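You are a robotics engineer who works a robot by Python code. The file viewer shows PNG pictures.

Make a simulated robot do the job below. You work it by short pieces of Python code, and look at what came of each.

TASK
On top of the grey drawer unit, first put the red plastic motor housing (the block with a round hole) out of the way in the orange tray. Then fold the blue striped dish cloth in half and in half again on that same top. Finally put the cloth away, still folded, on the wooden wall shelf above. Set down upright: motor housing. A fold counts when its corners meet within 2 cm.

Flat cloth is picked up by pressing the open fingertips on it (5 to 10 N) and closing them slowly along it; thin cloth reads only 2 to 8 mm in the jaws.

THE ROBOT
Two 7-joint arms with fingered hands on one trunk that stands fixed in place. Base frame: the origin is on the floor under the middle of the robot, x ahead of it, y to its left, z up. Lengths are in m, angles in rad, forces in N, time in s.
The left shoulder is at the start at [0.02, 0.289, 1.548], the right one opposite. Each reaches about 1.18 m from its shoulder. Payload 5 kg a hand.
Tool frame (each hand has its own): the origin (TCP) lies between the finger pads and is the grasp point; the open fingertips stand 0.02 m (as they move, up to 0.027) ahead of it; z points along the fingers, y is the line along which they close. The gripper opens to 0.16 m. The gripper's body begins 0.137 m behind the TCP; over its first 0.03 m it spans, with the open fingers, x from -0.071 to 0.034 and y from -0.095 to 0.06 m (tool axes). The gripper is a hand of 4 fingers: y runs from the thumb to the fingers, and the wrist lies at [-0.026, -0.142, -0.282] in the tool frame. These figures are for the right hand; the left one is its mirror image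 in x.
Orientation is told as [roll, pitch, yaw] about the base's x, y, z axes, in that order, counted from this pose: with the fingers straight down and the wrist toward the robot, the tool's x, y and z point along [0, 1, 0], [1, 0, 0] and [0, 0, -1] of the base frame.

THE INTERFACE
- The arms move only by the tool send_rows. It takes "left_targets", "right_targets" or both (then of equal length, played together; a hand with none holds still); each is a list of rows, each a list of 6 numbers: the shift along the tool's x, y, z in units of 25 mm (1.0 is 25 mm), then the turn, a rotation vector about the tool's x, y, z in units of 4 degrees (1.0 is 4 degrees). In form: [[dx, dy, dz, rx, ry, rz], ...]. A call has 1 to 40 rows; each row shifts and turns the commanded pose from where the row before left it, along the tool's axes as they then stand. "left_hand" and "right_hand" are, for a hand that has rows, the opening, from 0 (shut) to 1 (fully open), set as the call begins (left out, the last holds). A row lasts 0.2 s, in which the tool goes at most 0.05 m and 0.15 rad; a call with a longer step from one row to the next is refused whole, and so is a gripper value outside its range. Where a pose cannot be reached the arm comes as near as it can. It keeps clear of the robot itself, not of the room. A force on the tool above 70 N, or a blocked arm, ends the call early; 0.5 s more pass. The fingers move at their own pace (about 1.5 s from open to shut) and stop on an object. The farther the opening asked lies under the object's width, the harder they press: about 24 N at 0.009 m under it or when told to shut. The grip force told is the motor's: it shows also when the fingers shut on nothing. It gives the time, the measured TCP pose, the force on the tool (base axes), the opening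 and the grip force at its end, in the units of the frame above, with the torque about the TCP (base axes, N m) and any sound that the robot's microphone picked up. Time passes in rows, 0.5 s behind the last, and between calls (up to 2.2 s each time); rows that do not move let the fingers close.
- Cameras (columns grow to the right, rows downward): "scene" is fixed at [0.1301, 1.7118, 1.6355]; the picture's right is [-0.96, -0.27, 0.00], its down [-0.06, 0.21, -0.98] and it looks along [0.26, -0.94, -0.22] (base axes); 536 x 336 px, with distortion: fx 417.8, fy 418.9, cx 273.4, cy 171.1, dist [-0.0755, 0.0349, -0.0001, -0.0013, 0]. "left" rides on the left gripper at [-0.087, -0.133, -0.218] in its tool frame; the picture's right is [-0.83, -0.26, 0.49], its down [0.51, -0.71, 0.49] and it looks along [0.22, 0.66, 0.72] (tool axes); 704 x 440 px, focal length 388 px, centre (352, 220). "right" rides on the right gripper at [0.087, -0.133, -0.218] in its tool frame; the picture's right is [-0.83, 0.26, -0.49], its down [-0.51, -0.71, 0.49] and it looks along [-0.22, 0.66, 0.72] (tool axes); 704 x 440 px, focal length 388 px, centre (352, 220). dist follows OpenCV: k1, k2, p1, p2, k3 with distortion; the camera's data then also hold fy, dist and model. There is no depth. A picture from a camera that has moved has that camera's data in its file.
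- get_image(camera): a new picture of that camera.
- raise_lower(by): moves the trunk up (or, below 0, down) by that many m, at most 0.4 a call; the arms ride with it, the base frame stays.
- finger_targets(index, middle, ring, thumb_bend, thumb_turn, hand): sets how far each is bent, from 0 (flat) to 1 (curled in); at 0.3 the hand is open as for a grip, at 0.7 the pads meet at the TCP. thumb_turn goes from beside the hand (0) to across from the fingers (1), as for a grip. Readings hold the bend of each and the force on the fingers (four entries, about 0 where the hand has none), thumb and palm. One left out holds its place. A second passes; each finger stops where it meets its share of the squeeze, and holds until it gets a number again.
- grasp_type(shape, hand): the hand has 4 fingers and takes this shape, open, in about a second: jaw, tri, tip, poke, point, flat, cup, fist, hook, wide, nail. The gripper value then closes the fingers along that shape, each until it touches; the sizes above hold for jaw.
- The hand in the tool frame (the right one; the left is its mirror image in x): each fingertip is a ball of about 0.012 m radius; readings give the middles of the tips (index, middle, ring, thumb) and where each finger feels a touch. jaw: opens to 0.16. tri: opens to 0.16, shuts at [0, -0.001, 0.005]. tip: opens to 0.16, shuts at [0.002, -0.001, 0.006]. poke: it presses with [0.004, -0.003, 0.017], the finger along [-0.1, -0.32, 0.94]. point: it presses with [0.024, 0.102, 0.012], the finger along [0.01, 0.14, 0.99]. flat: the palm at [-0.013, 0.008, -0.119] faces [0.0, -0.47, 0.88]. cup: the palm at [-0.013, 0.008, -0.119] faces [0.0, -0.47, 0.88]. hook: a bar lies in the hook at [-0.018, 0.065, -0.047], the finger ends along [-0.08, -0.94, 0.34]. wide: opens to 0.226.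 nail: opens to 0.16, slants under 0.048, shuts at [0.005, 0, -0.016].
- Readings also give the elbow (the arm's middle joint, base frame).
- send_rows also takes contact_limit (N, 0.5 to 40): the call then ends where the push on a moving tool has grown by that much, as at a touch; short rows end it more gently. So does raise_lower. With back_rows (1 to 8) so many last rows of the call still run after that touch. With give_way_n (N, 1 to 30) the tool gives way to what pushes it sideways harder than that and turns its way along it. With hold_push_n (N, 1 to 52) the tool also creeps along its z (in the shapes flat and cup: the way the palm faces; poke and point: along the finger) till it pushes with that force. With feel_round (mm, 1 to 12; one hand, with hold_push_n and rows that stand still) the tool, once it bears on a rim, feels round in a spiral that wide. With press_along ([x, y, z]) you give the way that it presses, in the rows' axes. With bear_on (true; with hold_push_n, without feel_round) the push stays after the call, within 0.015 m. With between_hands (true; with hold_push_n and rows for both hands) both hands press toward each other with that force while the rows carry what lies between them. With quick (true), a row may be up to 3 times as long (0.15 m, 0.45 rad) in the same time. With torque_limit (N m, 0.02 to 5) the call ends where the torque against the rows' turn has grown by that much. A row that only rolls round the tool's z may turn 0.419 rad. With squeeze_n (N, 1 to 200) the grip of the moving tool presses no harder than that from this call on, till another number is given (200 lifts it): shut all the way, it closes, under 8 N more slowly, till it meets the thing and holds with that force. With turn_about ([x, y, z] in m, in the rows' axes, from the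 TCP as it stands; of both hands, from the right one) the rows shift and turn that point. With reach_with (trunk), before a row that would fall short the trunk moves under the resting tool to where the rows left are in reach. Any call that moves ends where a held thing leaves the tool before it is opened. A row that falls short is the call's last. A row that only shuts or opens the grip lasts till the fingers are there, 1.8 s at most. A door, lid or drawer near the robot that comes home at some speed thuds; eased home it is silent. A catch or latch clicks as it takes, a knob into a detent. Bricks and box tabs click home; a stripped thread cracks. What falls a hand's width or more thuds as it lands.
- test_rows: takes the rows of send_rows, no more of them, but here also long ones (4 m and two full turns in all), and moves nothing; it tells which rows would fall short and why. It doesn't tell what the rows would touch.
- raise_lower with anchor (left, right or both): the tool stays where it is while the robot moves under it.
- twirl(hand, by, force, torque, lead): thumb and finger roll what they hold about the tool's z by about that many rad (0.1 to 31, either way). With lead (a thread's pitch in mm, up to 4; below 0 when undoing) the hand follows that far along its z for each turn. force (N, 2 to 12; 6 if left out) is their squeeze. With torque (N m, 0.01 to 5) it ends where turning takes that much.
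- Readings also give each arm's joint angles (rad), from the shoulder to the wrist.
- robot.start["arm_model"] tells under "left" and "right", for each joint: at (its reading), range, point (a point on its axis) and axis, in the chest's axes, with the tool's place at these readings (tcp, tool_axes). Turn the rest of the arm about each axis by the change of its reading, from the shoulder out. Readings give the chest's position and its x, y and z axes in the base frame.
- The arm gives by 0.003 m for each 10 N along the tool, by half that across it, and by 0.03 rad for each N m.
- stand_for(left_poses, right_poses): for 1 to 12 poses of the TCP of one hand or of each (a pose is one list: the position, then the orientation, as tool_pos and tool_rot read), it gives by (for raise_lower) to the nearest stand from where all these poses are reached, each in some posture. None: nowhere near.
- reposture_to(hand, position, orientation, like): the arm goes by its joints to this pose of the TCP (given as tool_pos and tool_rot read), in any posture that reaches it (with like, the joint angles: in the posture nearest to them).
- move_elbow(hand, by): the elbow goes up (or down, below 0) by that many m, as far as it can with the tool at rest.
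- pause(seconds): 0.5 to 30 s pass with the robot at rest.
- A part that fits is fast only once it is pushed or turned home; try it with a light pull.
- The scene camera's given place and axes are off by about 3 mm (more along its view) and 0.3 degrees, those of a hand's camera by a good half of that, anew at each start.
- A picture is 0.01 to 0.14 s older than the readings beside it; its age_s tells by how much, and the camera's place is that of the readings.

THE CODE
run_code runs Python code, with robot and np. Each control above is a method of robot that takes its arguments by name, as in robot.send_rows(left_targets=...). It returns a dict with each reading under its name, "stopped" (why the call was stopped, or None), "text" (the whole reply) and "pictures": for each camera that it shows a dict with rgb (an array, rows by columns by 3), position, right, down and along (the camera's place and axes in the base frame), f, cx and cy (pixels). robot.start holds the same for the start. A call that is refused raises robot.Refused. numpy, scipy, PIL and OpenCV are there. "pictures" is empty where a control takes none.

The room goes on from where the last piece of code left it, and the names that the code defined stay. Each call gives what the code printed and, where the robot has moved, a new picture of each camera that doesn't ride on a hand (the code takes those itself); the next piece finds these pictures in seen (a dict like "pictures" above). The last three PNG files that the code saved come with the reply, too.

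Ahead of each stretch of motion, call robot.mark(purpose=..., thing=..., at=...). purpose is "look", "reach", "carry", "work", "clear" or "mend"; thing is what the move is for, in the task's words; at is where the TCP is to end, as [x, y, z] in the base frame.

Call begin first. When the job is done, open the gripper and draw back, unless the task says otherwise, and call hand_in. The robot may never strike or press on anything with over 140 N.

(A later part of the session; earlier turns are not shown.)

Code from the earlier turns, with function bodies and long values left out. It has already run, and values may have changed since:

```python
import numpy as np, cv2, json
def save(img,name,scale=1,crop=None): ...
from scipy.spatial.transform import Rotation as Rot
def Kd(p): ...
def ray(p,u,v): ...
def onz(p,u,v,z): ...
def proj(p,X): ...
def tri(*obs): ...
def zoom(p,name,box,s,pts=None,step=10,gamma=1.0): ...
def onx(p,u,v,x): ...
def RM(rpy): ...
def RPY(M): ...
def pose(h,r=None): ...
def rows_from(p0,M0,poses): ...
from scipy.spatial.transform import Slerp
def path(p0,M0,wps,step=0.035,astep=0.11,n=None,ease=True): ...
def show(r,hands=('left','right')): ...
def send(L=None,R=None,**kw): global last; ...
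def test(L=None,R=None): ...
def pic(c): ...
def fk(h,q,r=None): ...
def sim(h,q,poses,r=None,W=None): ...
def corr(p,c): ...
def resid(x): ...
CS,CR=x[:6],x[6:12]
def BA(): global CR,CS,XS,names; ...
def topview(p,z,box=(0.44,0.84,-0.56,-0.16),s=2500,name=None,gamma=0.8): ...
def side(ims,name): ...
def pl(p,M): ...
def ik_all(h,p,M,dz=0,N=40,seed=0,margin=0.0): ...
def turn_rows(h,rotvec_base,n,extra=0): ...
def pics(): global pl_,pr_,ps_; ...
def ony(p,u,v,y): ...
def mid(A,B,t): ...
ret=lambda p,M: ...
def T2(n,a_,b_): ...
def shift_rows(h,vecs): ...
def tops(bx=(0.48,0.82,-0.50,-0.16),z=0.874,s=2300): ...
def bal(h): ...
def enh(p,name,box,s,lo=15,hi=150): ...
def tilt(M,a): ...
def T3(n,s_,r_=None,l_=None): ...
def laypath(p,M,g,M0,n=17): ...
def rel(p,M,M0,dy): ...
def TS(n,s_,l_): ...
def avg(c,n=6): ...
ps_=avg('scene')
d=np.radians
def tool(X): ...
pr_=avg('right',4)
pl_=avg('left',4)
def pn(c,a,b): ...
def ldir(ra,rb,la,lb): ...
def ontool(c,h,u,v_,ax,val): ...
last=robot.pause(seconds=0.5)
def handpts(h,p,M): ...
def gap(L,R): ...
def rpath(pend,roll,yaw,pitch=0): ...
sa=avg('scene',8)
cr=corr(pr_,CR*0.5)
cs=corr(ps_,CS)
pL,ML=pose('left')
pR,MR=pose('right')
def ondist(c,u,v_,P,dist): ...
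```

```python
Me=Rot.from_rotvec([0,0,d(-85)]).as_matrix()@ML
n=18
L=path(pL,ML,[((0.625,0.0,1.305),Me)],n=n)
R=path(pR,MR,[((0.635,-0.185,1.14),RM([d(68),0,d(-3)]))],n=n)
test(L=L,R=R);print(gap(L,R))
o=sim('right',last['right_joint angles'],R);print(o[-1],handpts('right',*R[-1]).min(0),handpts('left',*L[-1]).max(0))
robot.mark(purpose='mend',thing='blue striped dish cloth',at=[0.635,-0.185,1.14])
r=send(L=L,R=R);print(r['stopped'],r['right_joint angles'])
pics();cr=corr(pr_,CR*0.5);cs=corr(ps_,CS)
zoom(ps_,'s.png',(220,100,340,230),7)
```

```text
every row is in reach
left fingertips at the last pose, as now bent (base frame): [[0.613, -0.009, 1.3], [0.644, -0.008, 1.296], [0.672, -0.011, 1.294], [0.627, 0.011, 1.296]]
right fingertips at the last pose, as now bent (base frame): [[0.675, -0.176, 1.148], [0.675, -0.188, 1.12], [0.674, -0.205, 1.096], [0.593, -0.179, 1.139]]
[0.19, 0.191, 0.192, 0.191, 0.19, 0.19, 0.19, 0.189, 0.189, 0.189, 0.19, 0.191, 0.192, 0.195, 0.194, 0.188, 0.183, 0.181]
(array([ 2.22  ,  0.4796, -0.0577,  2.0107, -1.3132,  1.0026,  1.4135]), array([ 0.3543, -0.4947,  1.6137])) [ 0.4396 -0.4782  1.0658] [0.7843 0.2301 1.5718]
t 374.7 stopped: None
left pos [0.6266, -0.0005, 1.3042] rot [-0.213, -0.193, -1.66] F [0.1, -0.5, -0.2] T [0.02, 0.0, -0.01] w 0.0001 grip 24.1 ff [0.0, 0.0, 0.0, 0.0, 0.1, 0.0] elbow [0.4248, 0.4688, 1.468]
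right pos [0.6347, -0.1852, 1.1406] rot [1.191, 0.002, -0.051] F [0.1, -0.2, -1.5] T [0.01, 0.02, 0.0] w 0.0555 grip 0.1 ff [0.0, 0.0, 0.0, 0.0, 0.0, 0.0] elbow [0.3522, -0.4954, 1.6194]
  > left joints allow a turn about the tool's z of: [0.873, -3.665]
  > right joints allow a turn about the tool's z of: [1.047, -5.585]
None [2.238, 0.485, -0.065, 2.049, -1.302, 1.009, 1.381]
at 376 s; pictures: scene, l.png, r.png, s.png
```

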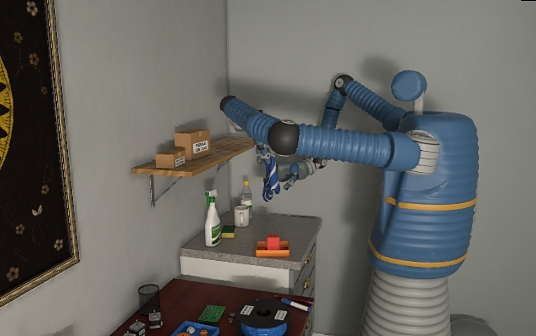

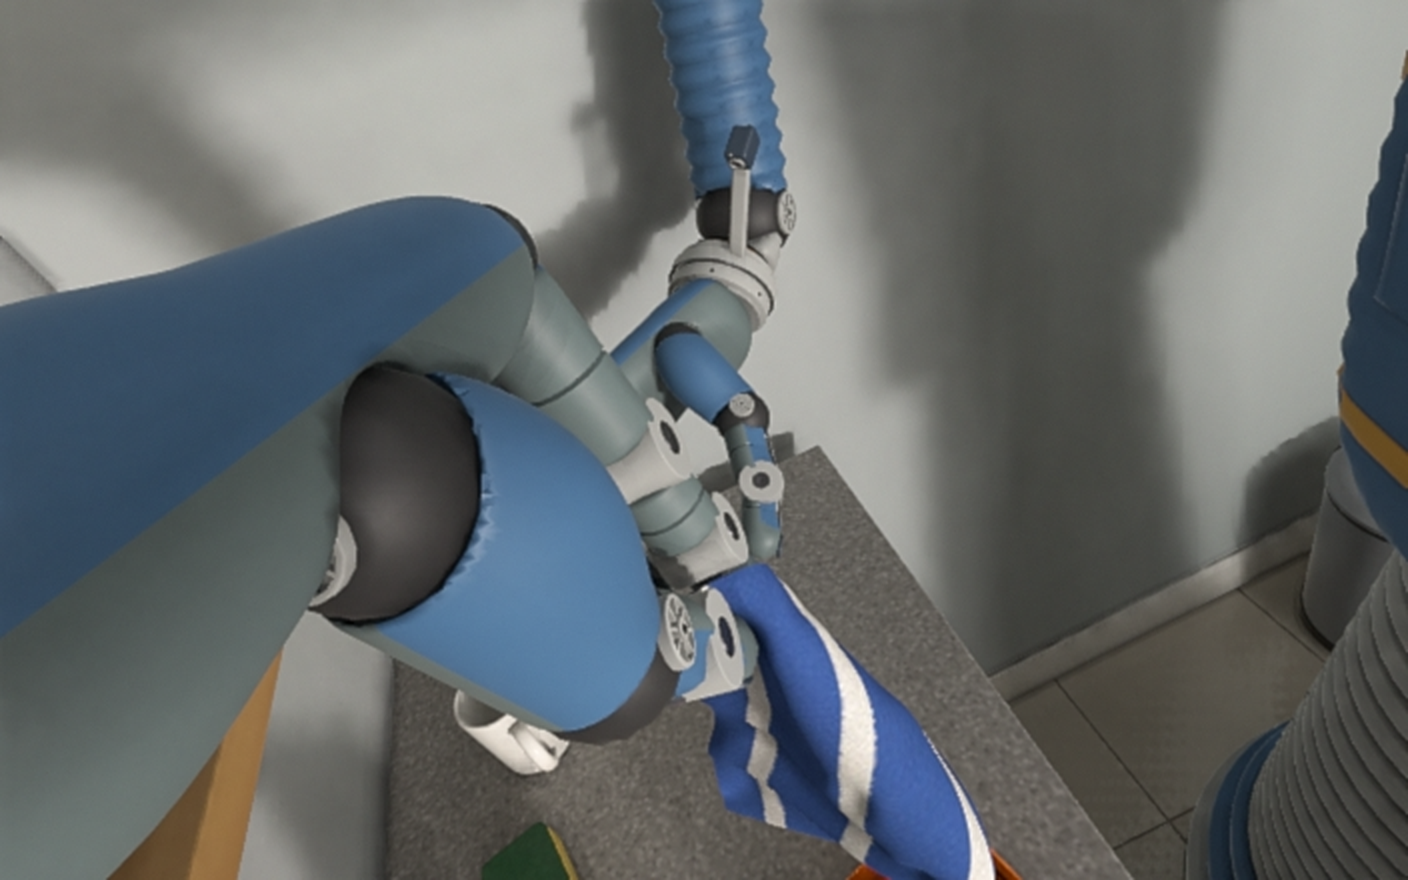

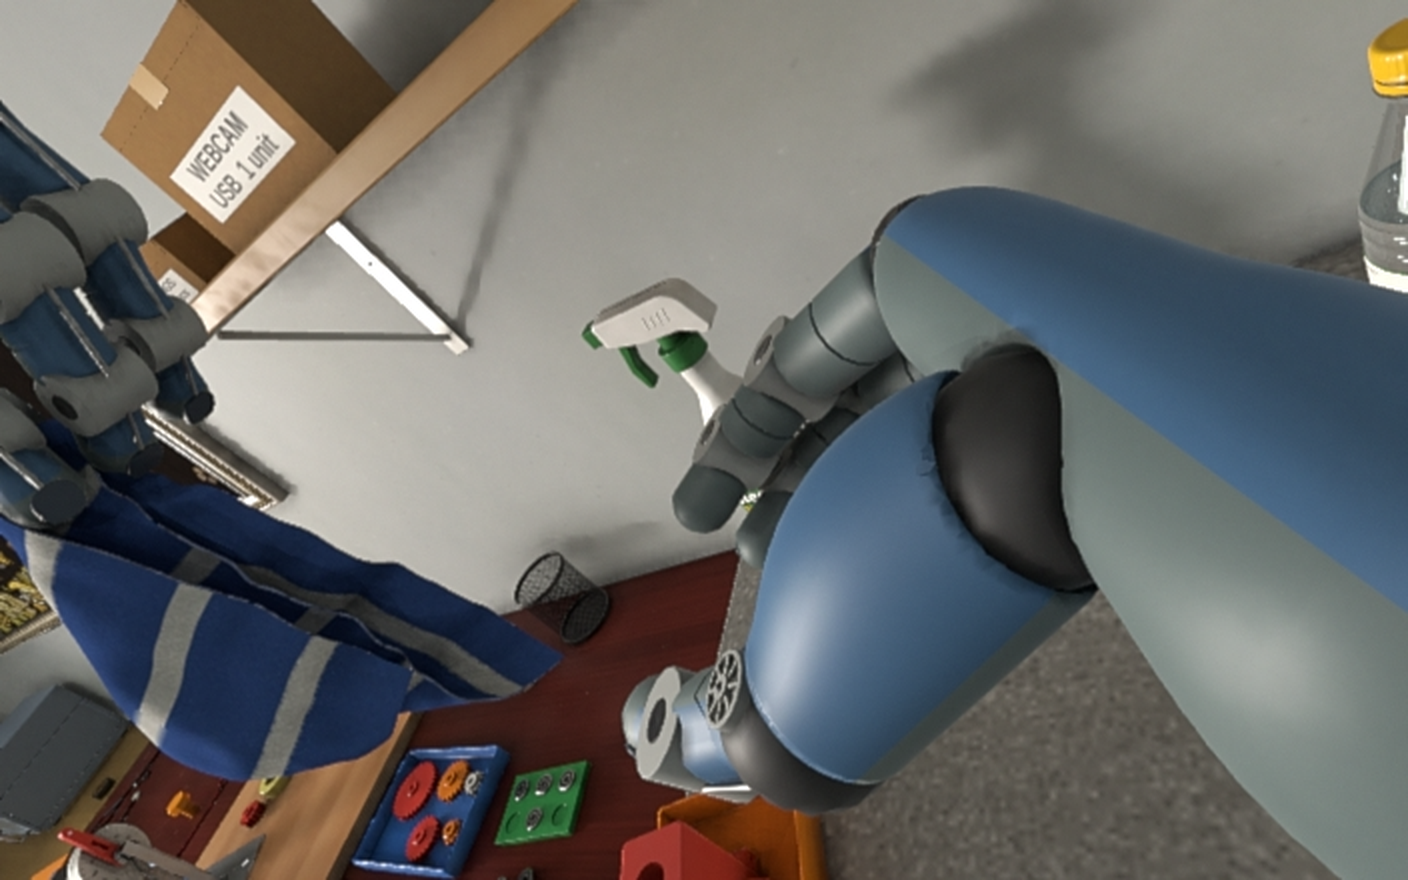

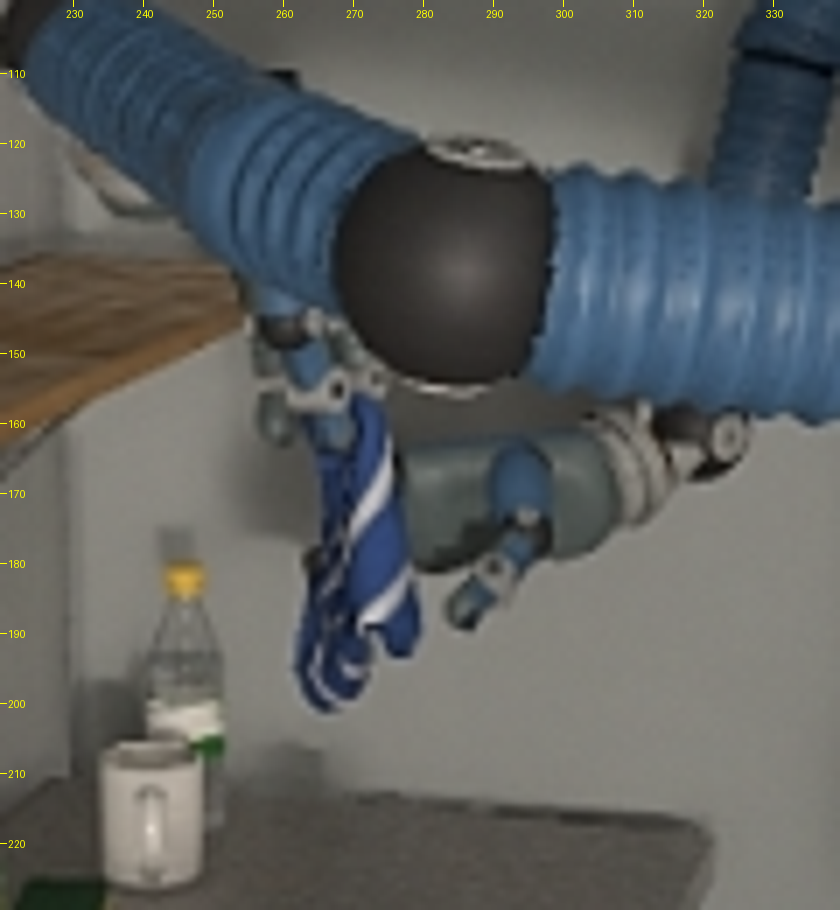

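```python
ra=avg('right',8)
zoom(ra,'a.png',(0,190,300,410),5,gamma=0.55)
zoom(ra,'b.png',(0,190,130,310),10,gamma=0.45)
sa=avg('scene',6)
zoom(sa,'s.png',(250,140,295,210),14,step=5,gamma=0.7)
```

```text
at 386 s; pictures: a.png, b.png, s.png
```

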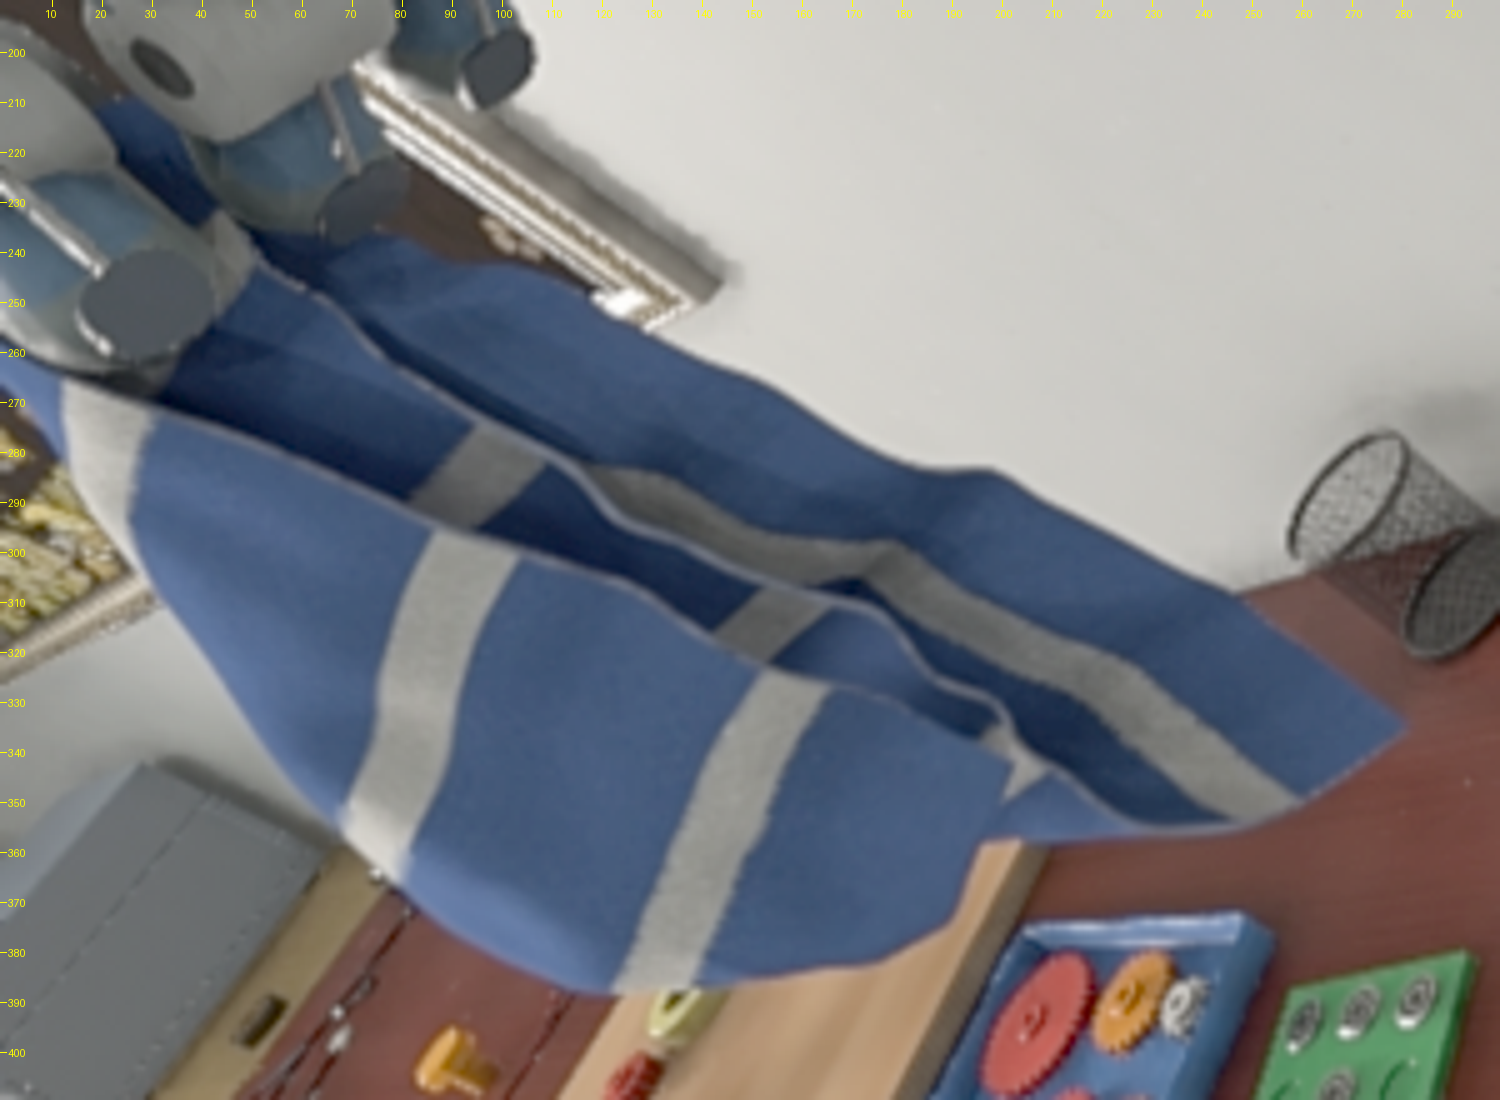

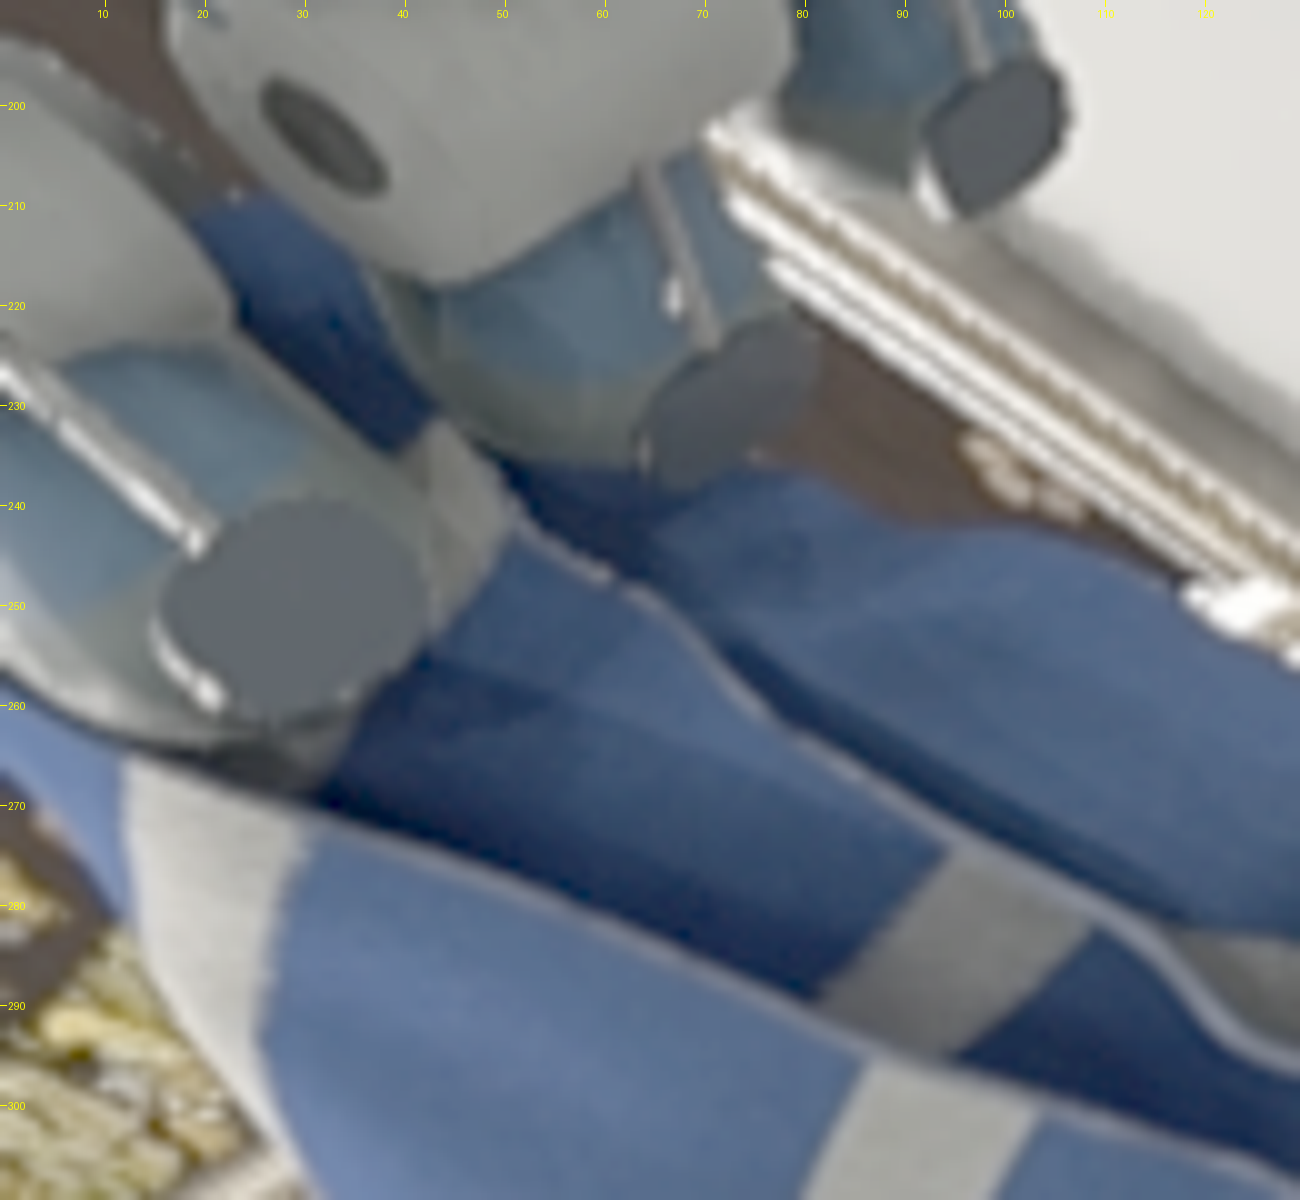

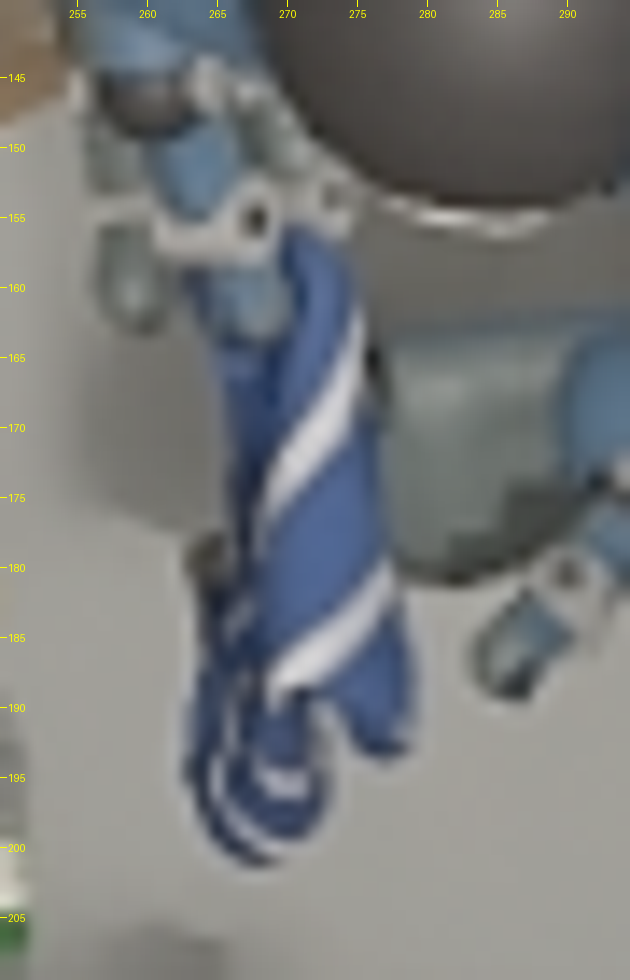

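```python
pL,ML=pose('left');pR,MR=pose('right')
cr=corr(ra,CR*0.5);cs=corr(sa,CS);pl_=pic('left')
zoom(pl_,'b.png',(320,270,520,440),6,gamma=0.6)
def RS(n,r_,s_):
    X,e=tri((cr,*r_),(cs,*s_));print(n,X.round(4),e,'dist',np.linalg.norm(X-pL).round(3),'left px',proj(pl_,X).round(0));return X
for nme,uv,dd in [('C4',(281,336),0.228),('edge a',(247,308),0.20),('s1 bottom',(254,353),0.222),('fold',(225,355),0.205),('C2end',(201,343),0.175),('C2end b',(190,373),0.175),('s4 edge',(158,325),0.148),('s4 fold',(130,388),0.15)]:
    o=ondist(cr,*uv,pL,dd);print(nme,o,[proj(cs,x).round(1) for x in o if not isinstance(x,(str,float))],[proj(pl_,x).round(0) for x in o if not isinstance(x,(str,float))])
RS('C4?',(281,336),(268,201));RS('C4??',(281,336),(264,198));RS('C2end',(190,373),(277,193.5))
```

```text
C4 (array([ 0.577, -0.192,  1.191]), array([ 0.662, -0.039,  1.082])) [array([[289.3, 175.5]]), array([[263.1, 204.9]])] [array([[375., 228.]]), array([[381., 408.]])]
edge a (array([ 0.591, -0.169,  1.203]), array([ 0.683, -0.006,  1.112])) [array([[285.3, 173.9]]), array([[256.5, 200.2]])] [array([[368., 237.]]), array([[365., 436.]])]
s1 bottom (array([ 0.565, -0.185,  1.198]), array([ 0.647, -0.006,  1.083])) [array([[291.4, 174.5]]), array([[264.2, 207. ]])] [array([[384., 223.]]), array([[405., 431.]])]
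fold (array([ 0.565, -0.167,  1.201]), array([0.639, 0.016, 1.1  ])) [array([[290.5, 174.7]]), array([[264.5, 204.9]])] [array([[388., 229.]]), array([[416., 443.]])]
C2end (array([ 0.577, -0.132,  1.2  ]), array([0.636, 0.016, 1.13 ])) [array([[286.3, 176.3]]), array([[265.1, 198.4]])] [array([[390., 252.]]), array([[411., 430.]])]
C2end b (array([ 0.564, -0.118,  1.191]), array([0.604, 0.006, 1.131])) [array([[288.3, 179.1]]), array([[272.7, 198.1]])] [array([[407., 260.]]), array([[437., 404.]])]
s4 edge (array([ 0.58 , -0.114,  1.221]), array([0.641, 0.049, 1.165])) [array([[284.8, 172.7]]), array([[261.8, 192.5]])] [array([[388., 251.]]), array([[411., 456.]])]
s4 fold (array([ 0.551, -0.084,  1.205]), array([0.576, 0.024, 1.165])) [array([[289.4, 177.9]]), array([[277.9, 192.1]])] [array([[429., 267.]]), array([[468., 392.]])]
C4? [ 0.6475 -0.0622  1.0969] [0.0026, 0.0026] dist 0.217 left px [[382. 378.]]
C4?? [ 0.6571 -0.0601  1.103 ] [0.0089, 0.0089] dist 0.212 left px [[373. 381.]]
C2end [ 0.5936 -0.0248  1.1451] [0.0009, 0.0009] dist 0.164 left px [[430. 364.]]
at 389 s; pictures: b.png
```

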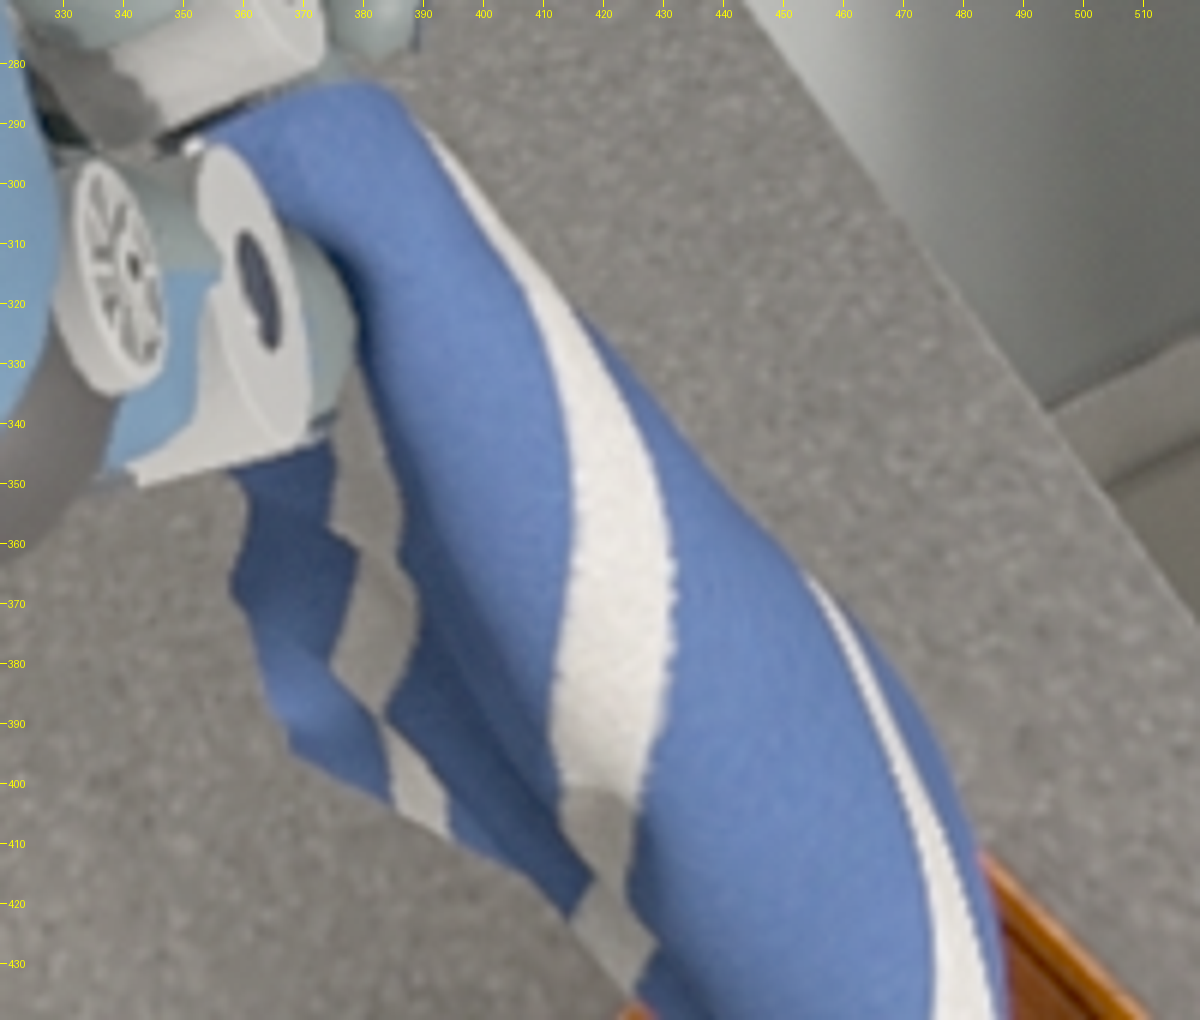

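```python
def T3b(n,r_,l_):
    X,e=tri((cr,*r_),(pl_,*l_));print(n,X.round(4),e,'dist',np.linalg.norm(X-pL).round(3),'scene',proj(cs,X).round(1));return X
T3b('bump',(198,283),(358,366));T3b('edge a',(247,308),(368,394));T3b('edge a2',(247,308),(364,386))
T3b('s1 kink',(176,299),(378,380));T3b('s1 kink2',(222,325),(389,404));T3b('s1 kink2b',(222,325),(385,392))
T3b('bump2',(105,243),(357,348))
for uv in [(281,336),(254,353),(225,355),(207,343),(200,333),(170,310)]:
    o,r_=ray(cr,*uv)
    print(uv,[( (o+r_*t).round(3).tolist(),proj(cs,o+r_*t).round(1).tolist()[0]) for t in (0.36,0.38,0.40)])
```

```text
bump [ 0.6565 -0.0341  1.183 ] [0.0017, 0.0017] dist 0.129 scene [[263.9 183.7]]
edge a [ 0.6649 -0.0353  1.1287] [0.0016, 0.0016] dist 0.183 scene [[262.2 195.2]]
edge a2 [ 0.6635 -0.0418  1.1326] [0.0006, 0.0006] dist 0.18 scene [[262.9 194. ]]
s1 kink [ 0.6436 -0.0116  1.1845] [0.0019, 0.0019] dist 0.121 scene [[265.2 184.7]]
s1 kink2 [ 0.6476 -0.0135  1.1335] [0.0013, 0.0013] dist 0.173 scene [[264.5 195.7]]
s1 kink2b [ 0.6449 -0.0229  1.1383] [0.0004, 0.0004] dist 0.168 scene [[265.7 194.1]]
bump2 [ 0.6463 -0.0043  1.2561] [0.0077, 0.0077] dist 0.052 scene [[264.1 169.2]]
(281, 336) [([0.639, -0.081, 1.112], [270.5, 196.5]), ([0.647, -0.066, 1.101], [267.9, 199.5]), ([0.655, -0.051, 1.091], [265.3, 202.4])]
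(254, 353) [([0.62, -0.065, 1.121], [273.5, 195.8]), ([0.627, -0.05, 1.111], [271.1, 198.7]), ([0.635, -0.034, 1.101], [268.6, 201.7])]
(225, 355) [([0.611, -0.052, 1.138], [274.6, 193.1]), ([0.618, -0.035, 1.129], [272.2, 195.9]), ([0.625, -0.019, 1.12], [269.8, 198.8])]
(207, 343) [([0.614, -0.045, 1.154], [273.5, 190.0]), ([0.621, -0.028, 1.146], [271.0, 192.6]), ([0.628, -0.011, 1.138], [268.5, 195.3])]
(200, 333) [([0.619, -0.042, 1.163], [272.4, 188.2]), ([0.626, -0.025, 1.155], [269.8, 190.7]), ([0.633, -0.008, 1.147], [267.2, 193.2])]
(170, 310) [([0.625, -0.033, 1.192], [270.6, 182.3]), ([0.633, -0.016, 1.186], [267.9, 184.4]), ([0.64, 0.002, 1.179], [265.1, 186.6])]
at 389 s; pictures: none, as the robot has not moved
```

```python
MgR=RM([d(75),0,d(30)])
padR=np.array([0.6445,-0.0395,1.119]);gR=padR-MgR[:,2]*0.005+MgR[:,1]*0.003
pre=gR-MgR[:,2]*0.055
R=path(pR,MR,[(pre-MgR[:,2]*0.03+np.array([-0.005,0,0]),Slerp([0,1],Rot.from_matrix([MR,MgR]))(0.75).as_matrix()),(pre,MgR)],n=10)
test(R=R);print(gR.round(4),pre.round(3))
o=sim('right',last['right_joint angles'],R+[(gR,MgR)]);print(o[-2],o[-1]);P=handpts('right',pre,MgR);print(P.min(0),P.max(0),P[P[:,2]>1.25].max(0))
print(gap([(pL,ML)]*2,[R[-1],(gR,MgR)]))
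robot.mark(purpose='mend',thing='blue striped dish cloth',at=gR.round(3).tolist())
r=send(R=R,right_hand=0.3);print(r['stopped'],r['right_joint angles'])
pics();cr=corr(pr_,CR*0.5);cs=corr(ps_,CS)
```

```text
every row is in reach
right fingertips at the last pose, as now bent (base frame): [[0.706, -0.06, 1.143], [0.711, -0.066, 1.114], [0.718, -0.078, 1.088], [0.638, -0.106, 1.133]]
[ 0.6495 -0.0422  1.1203] [ 0.676 -0.088  1.135]
(array([ 1.8996,  0.2612,  0.0855,  1.341 , -1.8419,  1.3003,  1.9973]), array([ 0.4407, -0.4004,  1.5112])) (array([ 1.9078,  0.2293,  0.1264,  1.446 , -1.7903,  1.2293,  1.9074]), array([ 0.4432, -0.3852,  1.516 ]))
[ 0.6399 -0.4387  1.0573] [ 0.806  -0.0644  1.2924] [ 0.6705 -0.3025  1.2924]
[0.124, 0.125]
t 394.8 stopped: None
right pos [0.6766, -0.0863, 1.1336] rot [1.307, -0.004, 0.524] F [-0.6, -0.1, 0.7] T [0.01, 0.0, -0.03] w 0.0483 grip 0.0 ff [0.1, 0.0, 0.1, 0.0, 0.0, 0.0] elbow [0.4376, -0.3996, 1.5231]
  > right joints allow a turn about the tool's z of: [0.873, -1.222]
None [1.93, 0.255, 0.068, 1.393, -1.822, 1.3, 1.96]
at 396 s; pictures: scene, l.png, r.png
```

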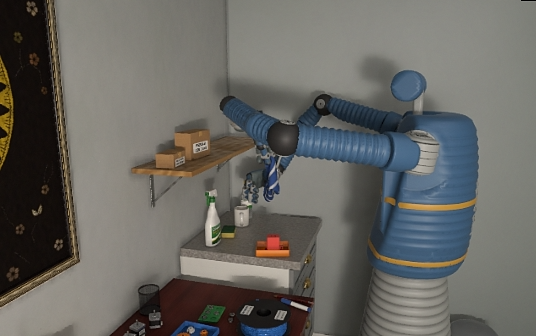

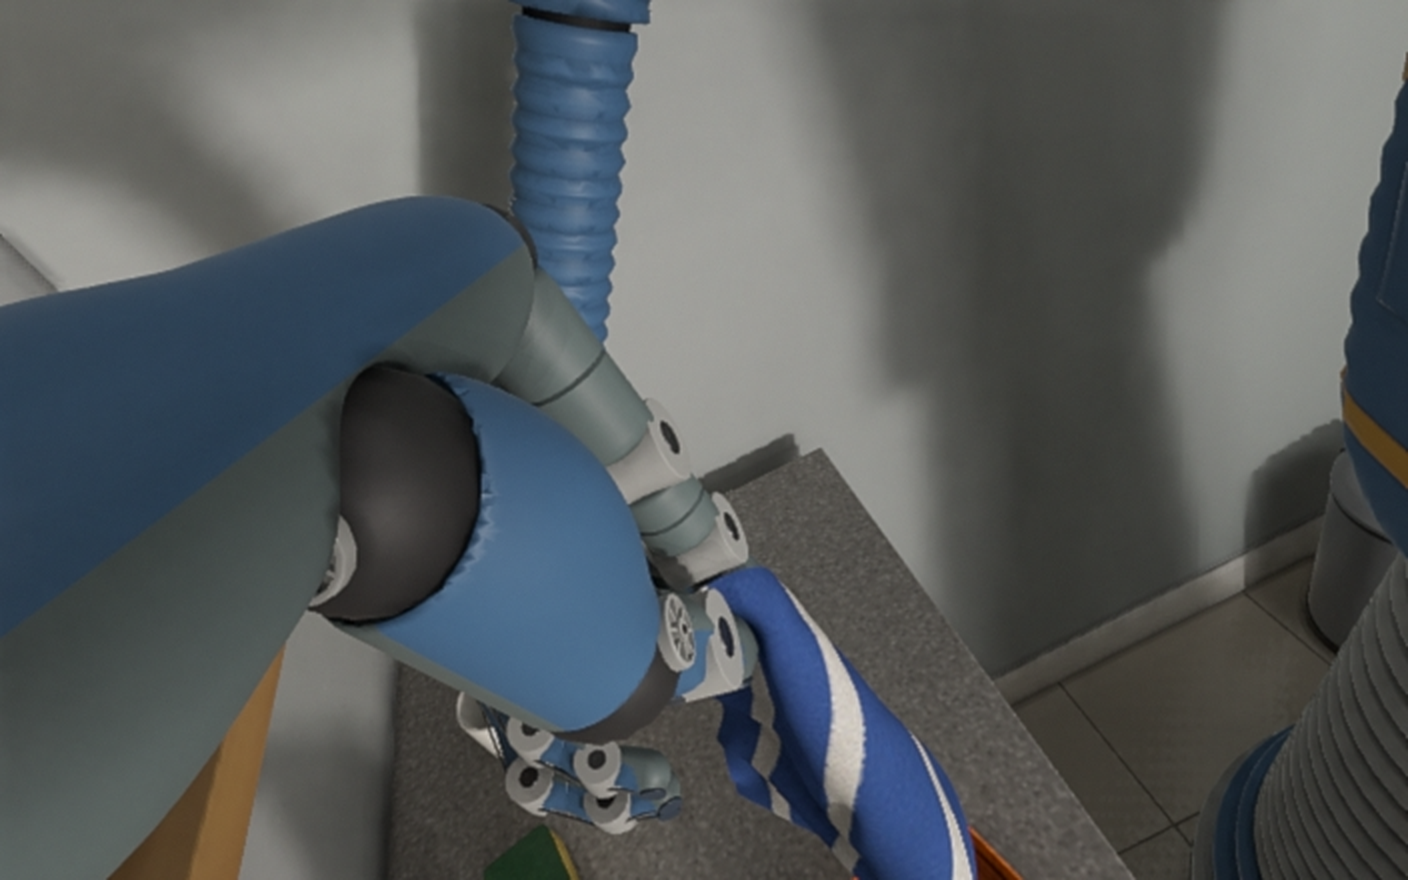

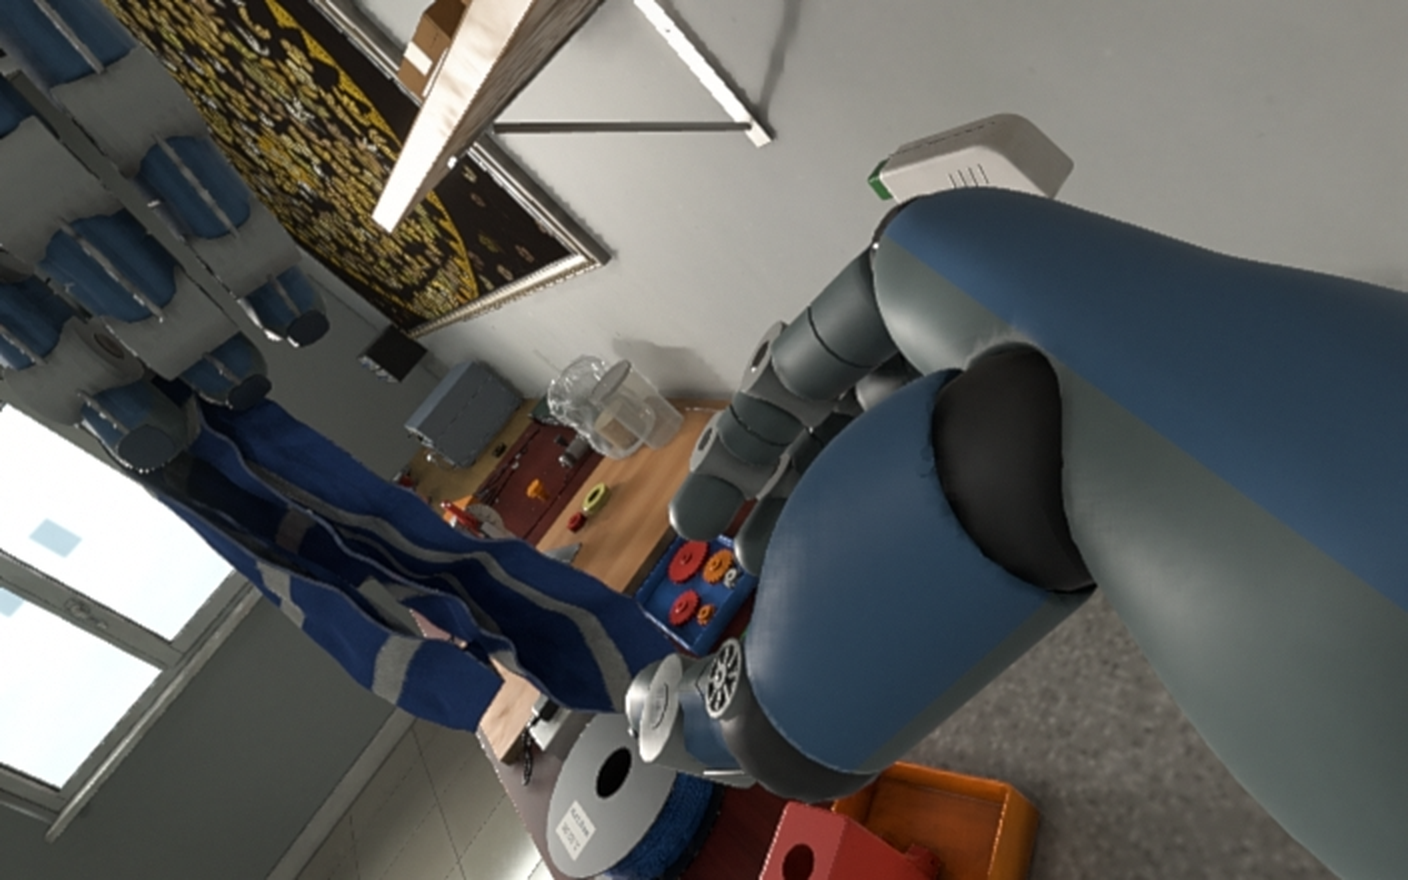

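```python
cr0=corr(ra,CR*0.5)
rb=avg('right',4);cr=corr(rb,CR*0.5);pl_=pic('left')
zoom(rb,'a.png',(170,240,390,380),6,gamma=0.5)
pR,MR=pose('right')
for nme,a_,b_ in [('edge a',(247,308),(318,300)),('s1 bottom',(254,353),(311,354)),('fold',(225,355),(283,353)),('bump',(198,283),(259,270))]:
    X,e=tri((cr0,*a_),(cr,*b_));print(nme,X.round(4),e,(MR.T@(X-pR)).round(4))
for nme,X in [('C4',[0.648,-0.063,1.099]),('edge',[0.6635,-0.0418,1.1326]),('pad',padR)]:print(nme,proj(cr,X).round(0),(MR.T@(np.array(X)-pR)).round(4))
```

```text
edge a [ 0.6632 -0.0413  1.1321] [0.0001, 0.0001] [0.0104 0.0109 0.0445]
s1 bottom [ 0.6274 -0.049   1.1124] [0.0017, 0.0017] [-0.0055 -0.024   0.0605]
fold [ 0.6163 -0.0394  1.1303] [0.0007, 0.0007] [ 0.0153 -0.0288  0.0691]
bump [ 0.6553 -0.0396  1.185 ] [0.0005, 0.0005] [0.0629 0.0051 0.0359]
C4 [[348. 347.]] [-0.0244 -0.0132  0.0423]
edge [[318. 299.]] [0.0107 0.0109 0.0438]
pad [[315. 328.]] [ 0.0007 -0.0044  0.0584]
at 401 s; pictures: a.png
```

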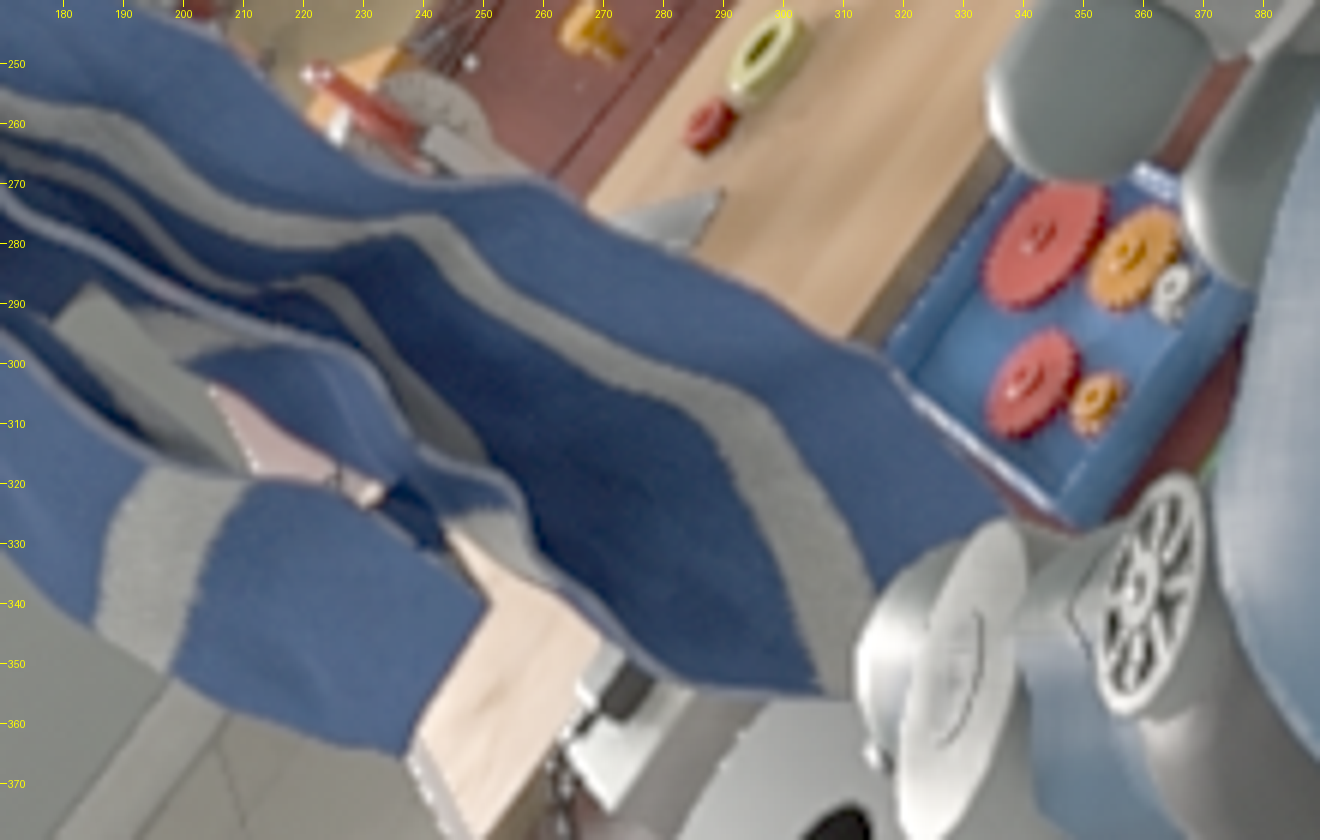

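```python
F={'edge a':[0.6632,-0.0413,1.1321],'C4':[0.648,-0.063,1.099],'s1 bottom':[0.6274,-0.049,1.1124],'fold':[0.6163,-0.0394,1.1303],'s1 kink':[0.6449,-0.0229,1.1383],'bump':[0.6553,-0.0396,1.185]}
X,e=tri((cr0,200,333),(cr,255,322));F['C3edge']=X;print(X,e)
X,e=tri((cr0,201,343),(cr,251,340));F['C2end']=X;print(X,e)
F={k:np.array(x) for k,x in F.items()}
for yaw,tw in [(52,0),(52,12),(52,-12)]:
    M=RM([d(75),0,d(yaw)])@Rot.from_rotvec([0,0,d(tw)]).as_matrix()
    pad=0.25*F['C4']+0.35*F['edge a']+0.25*F['s1 bottom']+0.15*F['s1 kink']
    g=pad-M[:,2]*0.005
    print(yaw,tw,pad.round(4),'y_tool',M[:,1].round(2))
    for k,x in F.items():print('  ',k,(M.T@(x-g)).round(3))
```

```text
[ 0.623  -0.0328  1.1593] [0.0008, 0.0008]
[ 0.6124 -0.0429  1.1583] [0.0002, 0.0002]
52 0 [ 0.6477 -0.0459  1.1198] y_tool [0.62 0.79 0.  ]
   edge a [ 0.009  0.013 -0.007]
   C4 [-0.023 -0.013 -0.   ]
   s1 bottom [-0.004 -0.015  0.021]
   fold [ 0.018 -0.014  0.03 ]
   s1 kink [0.022 0.016 0.016]
   bump [ 0.062  0.01  -0.014]
   C3edge [ 0.045 -0.005  0.021]
   C2end [ 0.045 -0.019  0.024]
52 12 [ 0.6477 -0.0459  1.1198] y_tool [ 0.64  0.74 -0.2 ]
   edge a [ 0.012  0.011 -0.007]
   C4 [-0.025 -0.008 -0.   ]
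   s1 bottom [-0.007 -0.014  0.021]
   fold [ 0.014 -0.018  0.03 ]
   s1 kink [0.025 0.011 0.016]
   bump [ 0.063 -0.004 -0.014]
   C3edge [ 0.043 -0.014  0.021]
   C2end [ 0.04  -0.028  0.024]
52 -12 [ 0.6477 -0.0459  1.1198] y_tool [0.56 0.8  0.2 ]
   edge a [ 0.006  0.015 -0.007]
   C4 [-0.02  -0.018 -0.   ]
   s1 bottom [-0.    -0.015  0.021]
   fold [ 0.02 -0.01  0.03]
   s1 kink [0.018 0.021 0.016]
   bump [ 0.059  0.022 -0.014]
   C3edge [0.045 0.005 0.021]
   C2end [ 0.048 -0.01   0.024]
at 401 s; pictures: none, as the robot has not moved
```

```python
M=RM([d(75),0,d(50)])@Rot.from_rotvec([0,0,d(18)]).as_matrix()
pad=0.15*F['C4']+0.23*F['edge a']+0.39*F['s1 bottom']+0.23*F['s1 kink']
g=pad-M[:,2]*0.005
for k,x in F.items():print('  ',k,(M.T@(x-g)).round(3))
sl=Slerp([0,1],Rot.from_matrix([MR,M]))
R=path(pR,MR,[(g-M[:,2]*0.035,sl(0.8).as_matrix()),(g,M)],n=10)
test(R=R)
o=sim('right',last['right_joint angles'],R);print(o[-1]);P=handpts('right',g,M);print(P.min(0),P.max(0),P[P[:,2]>1.25].max(0),gap([(pL,ML)],[(g,M)]))
robot.mark(purpose='reach',thing='blue striped dish cloth',at=g.round(3).tolist())
r=send(R=R,right_hand=0.27);print(r['stopped'],r['right_joint angles'])
pics();cr=corr(pr_,CR*0.5);cs=corr(ps_,CS)
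zoom(pr_,'a.png',(200,220,420,400),6,gamma=0.5)
```

```text
edge a [ 0.011  0.012 -0.012]
   C4 [-0.028 -0.003 -0.005]
   s1 bottom [-0.01  -0.012  0.015]
   fold [ 0.01  -0.018  0.025]
   s1 kink [0.024 0.01  0.012]
   bump [ 0.061 -0.008 -0.019]
   C3edge [ 0.039 -0.018  0.016]
   C2end [ 0.034 -0.031  0.018]
every row is in reach
right fingertips at the last pose, as now bent (base frame): [[0.666, -0.016, 1.12], [0.666, -0.027, 1.093], [0.67, -0.042, 1.068], [0.616, -0.071, 1.133]]
(array([ 1.861 ,  0.0567, -0.0123,  1.1308, -2.0266,  1.4386,  2.367 ]), array([ 0.4588, -0.3119,  1.4986]))
[ 0.6255 -0.38    1.0397] [ 0.7942 -0.0107  1.3148] [ 0.7942 -0.2253  1.3148] [0.138]
t 406.8 stopped: None
right pos [0.6483, -0.0482, 1.1236] rot [1.3, 0.305, 0.787] F [-0.2, -0.1, 0.3] T [0.0, -0.01, 0.03] w 0.0429 grip 0.0 ff [0.0, 0.1, 0.1, 0.0, 0.0, 0.1] elbow [0.4544, -0.3175, 1.5131]
  > right joints allow a turn about the tool's z of: [0.698, -1.047]
None [1.897, 0.063, -0.005, 1.192, -2.03, 1.419, 2.346]
at 408 s; pictures: scene, l.png, r.png, a.png
```

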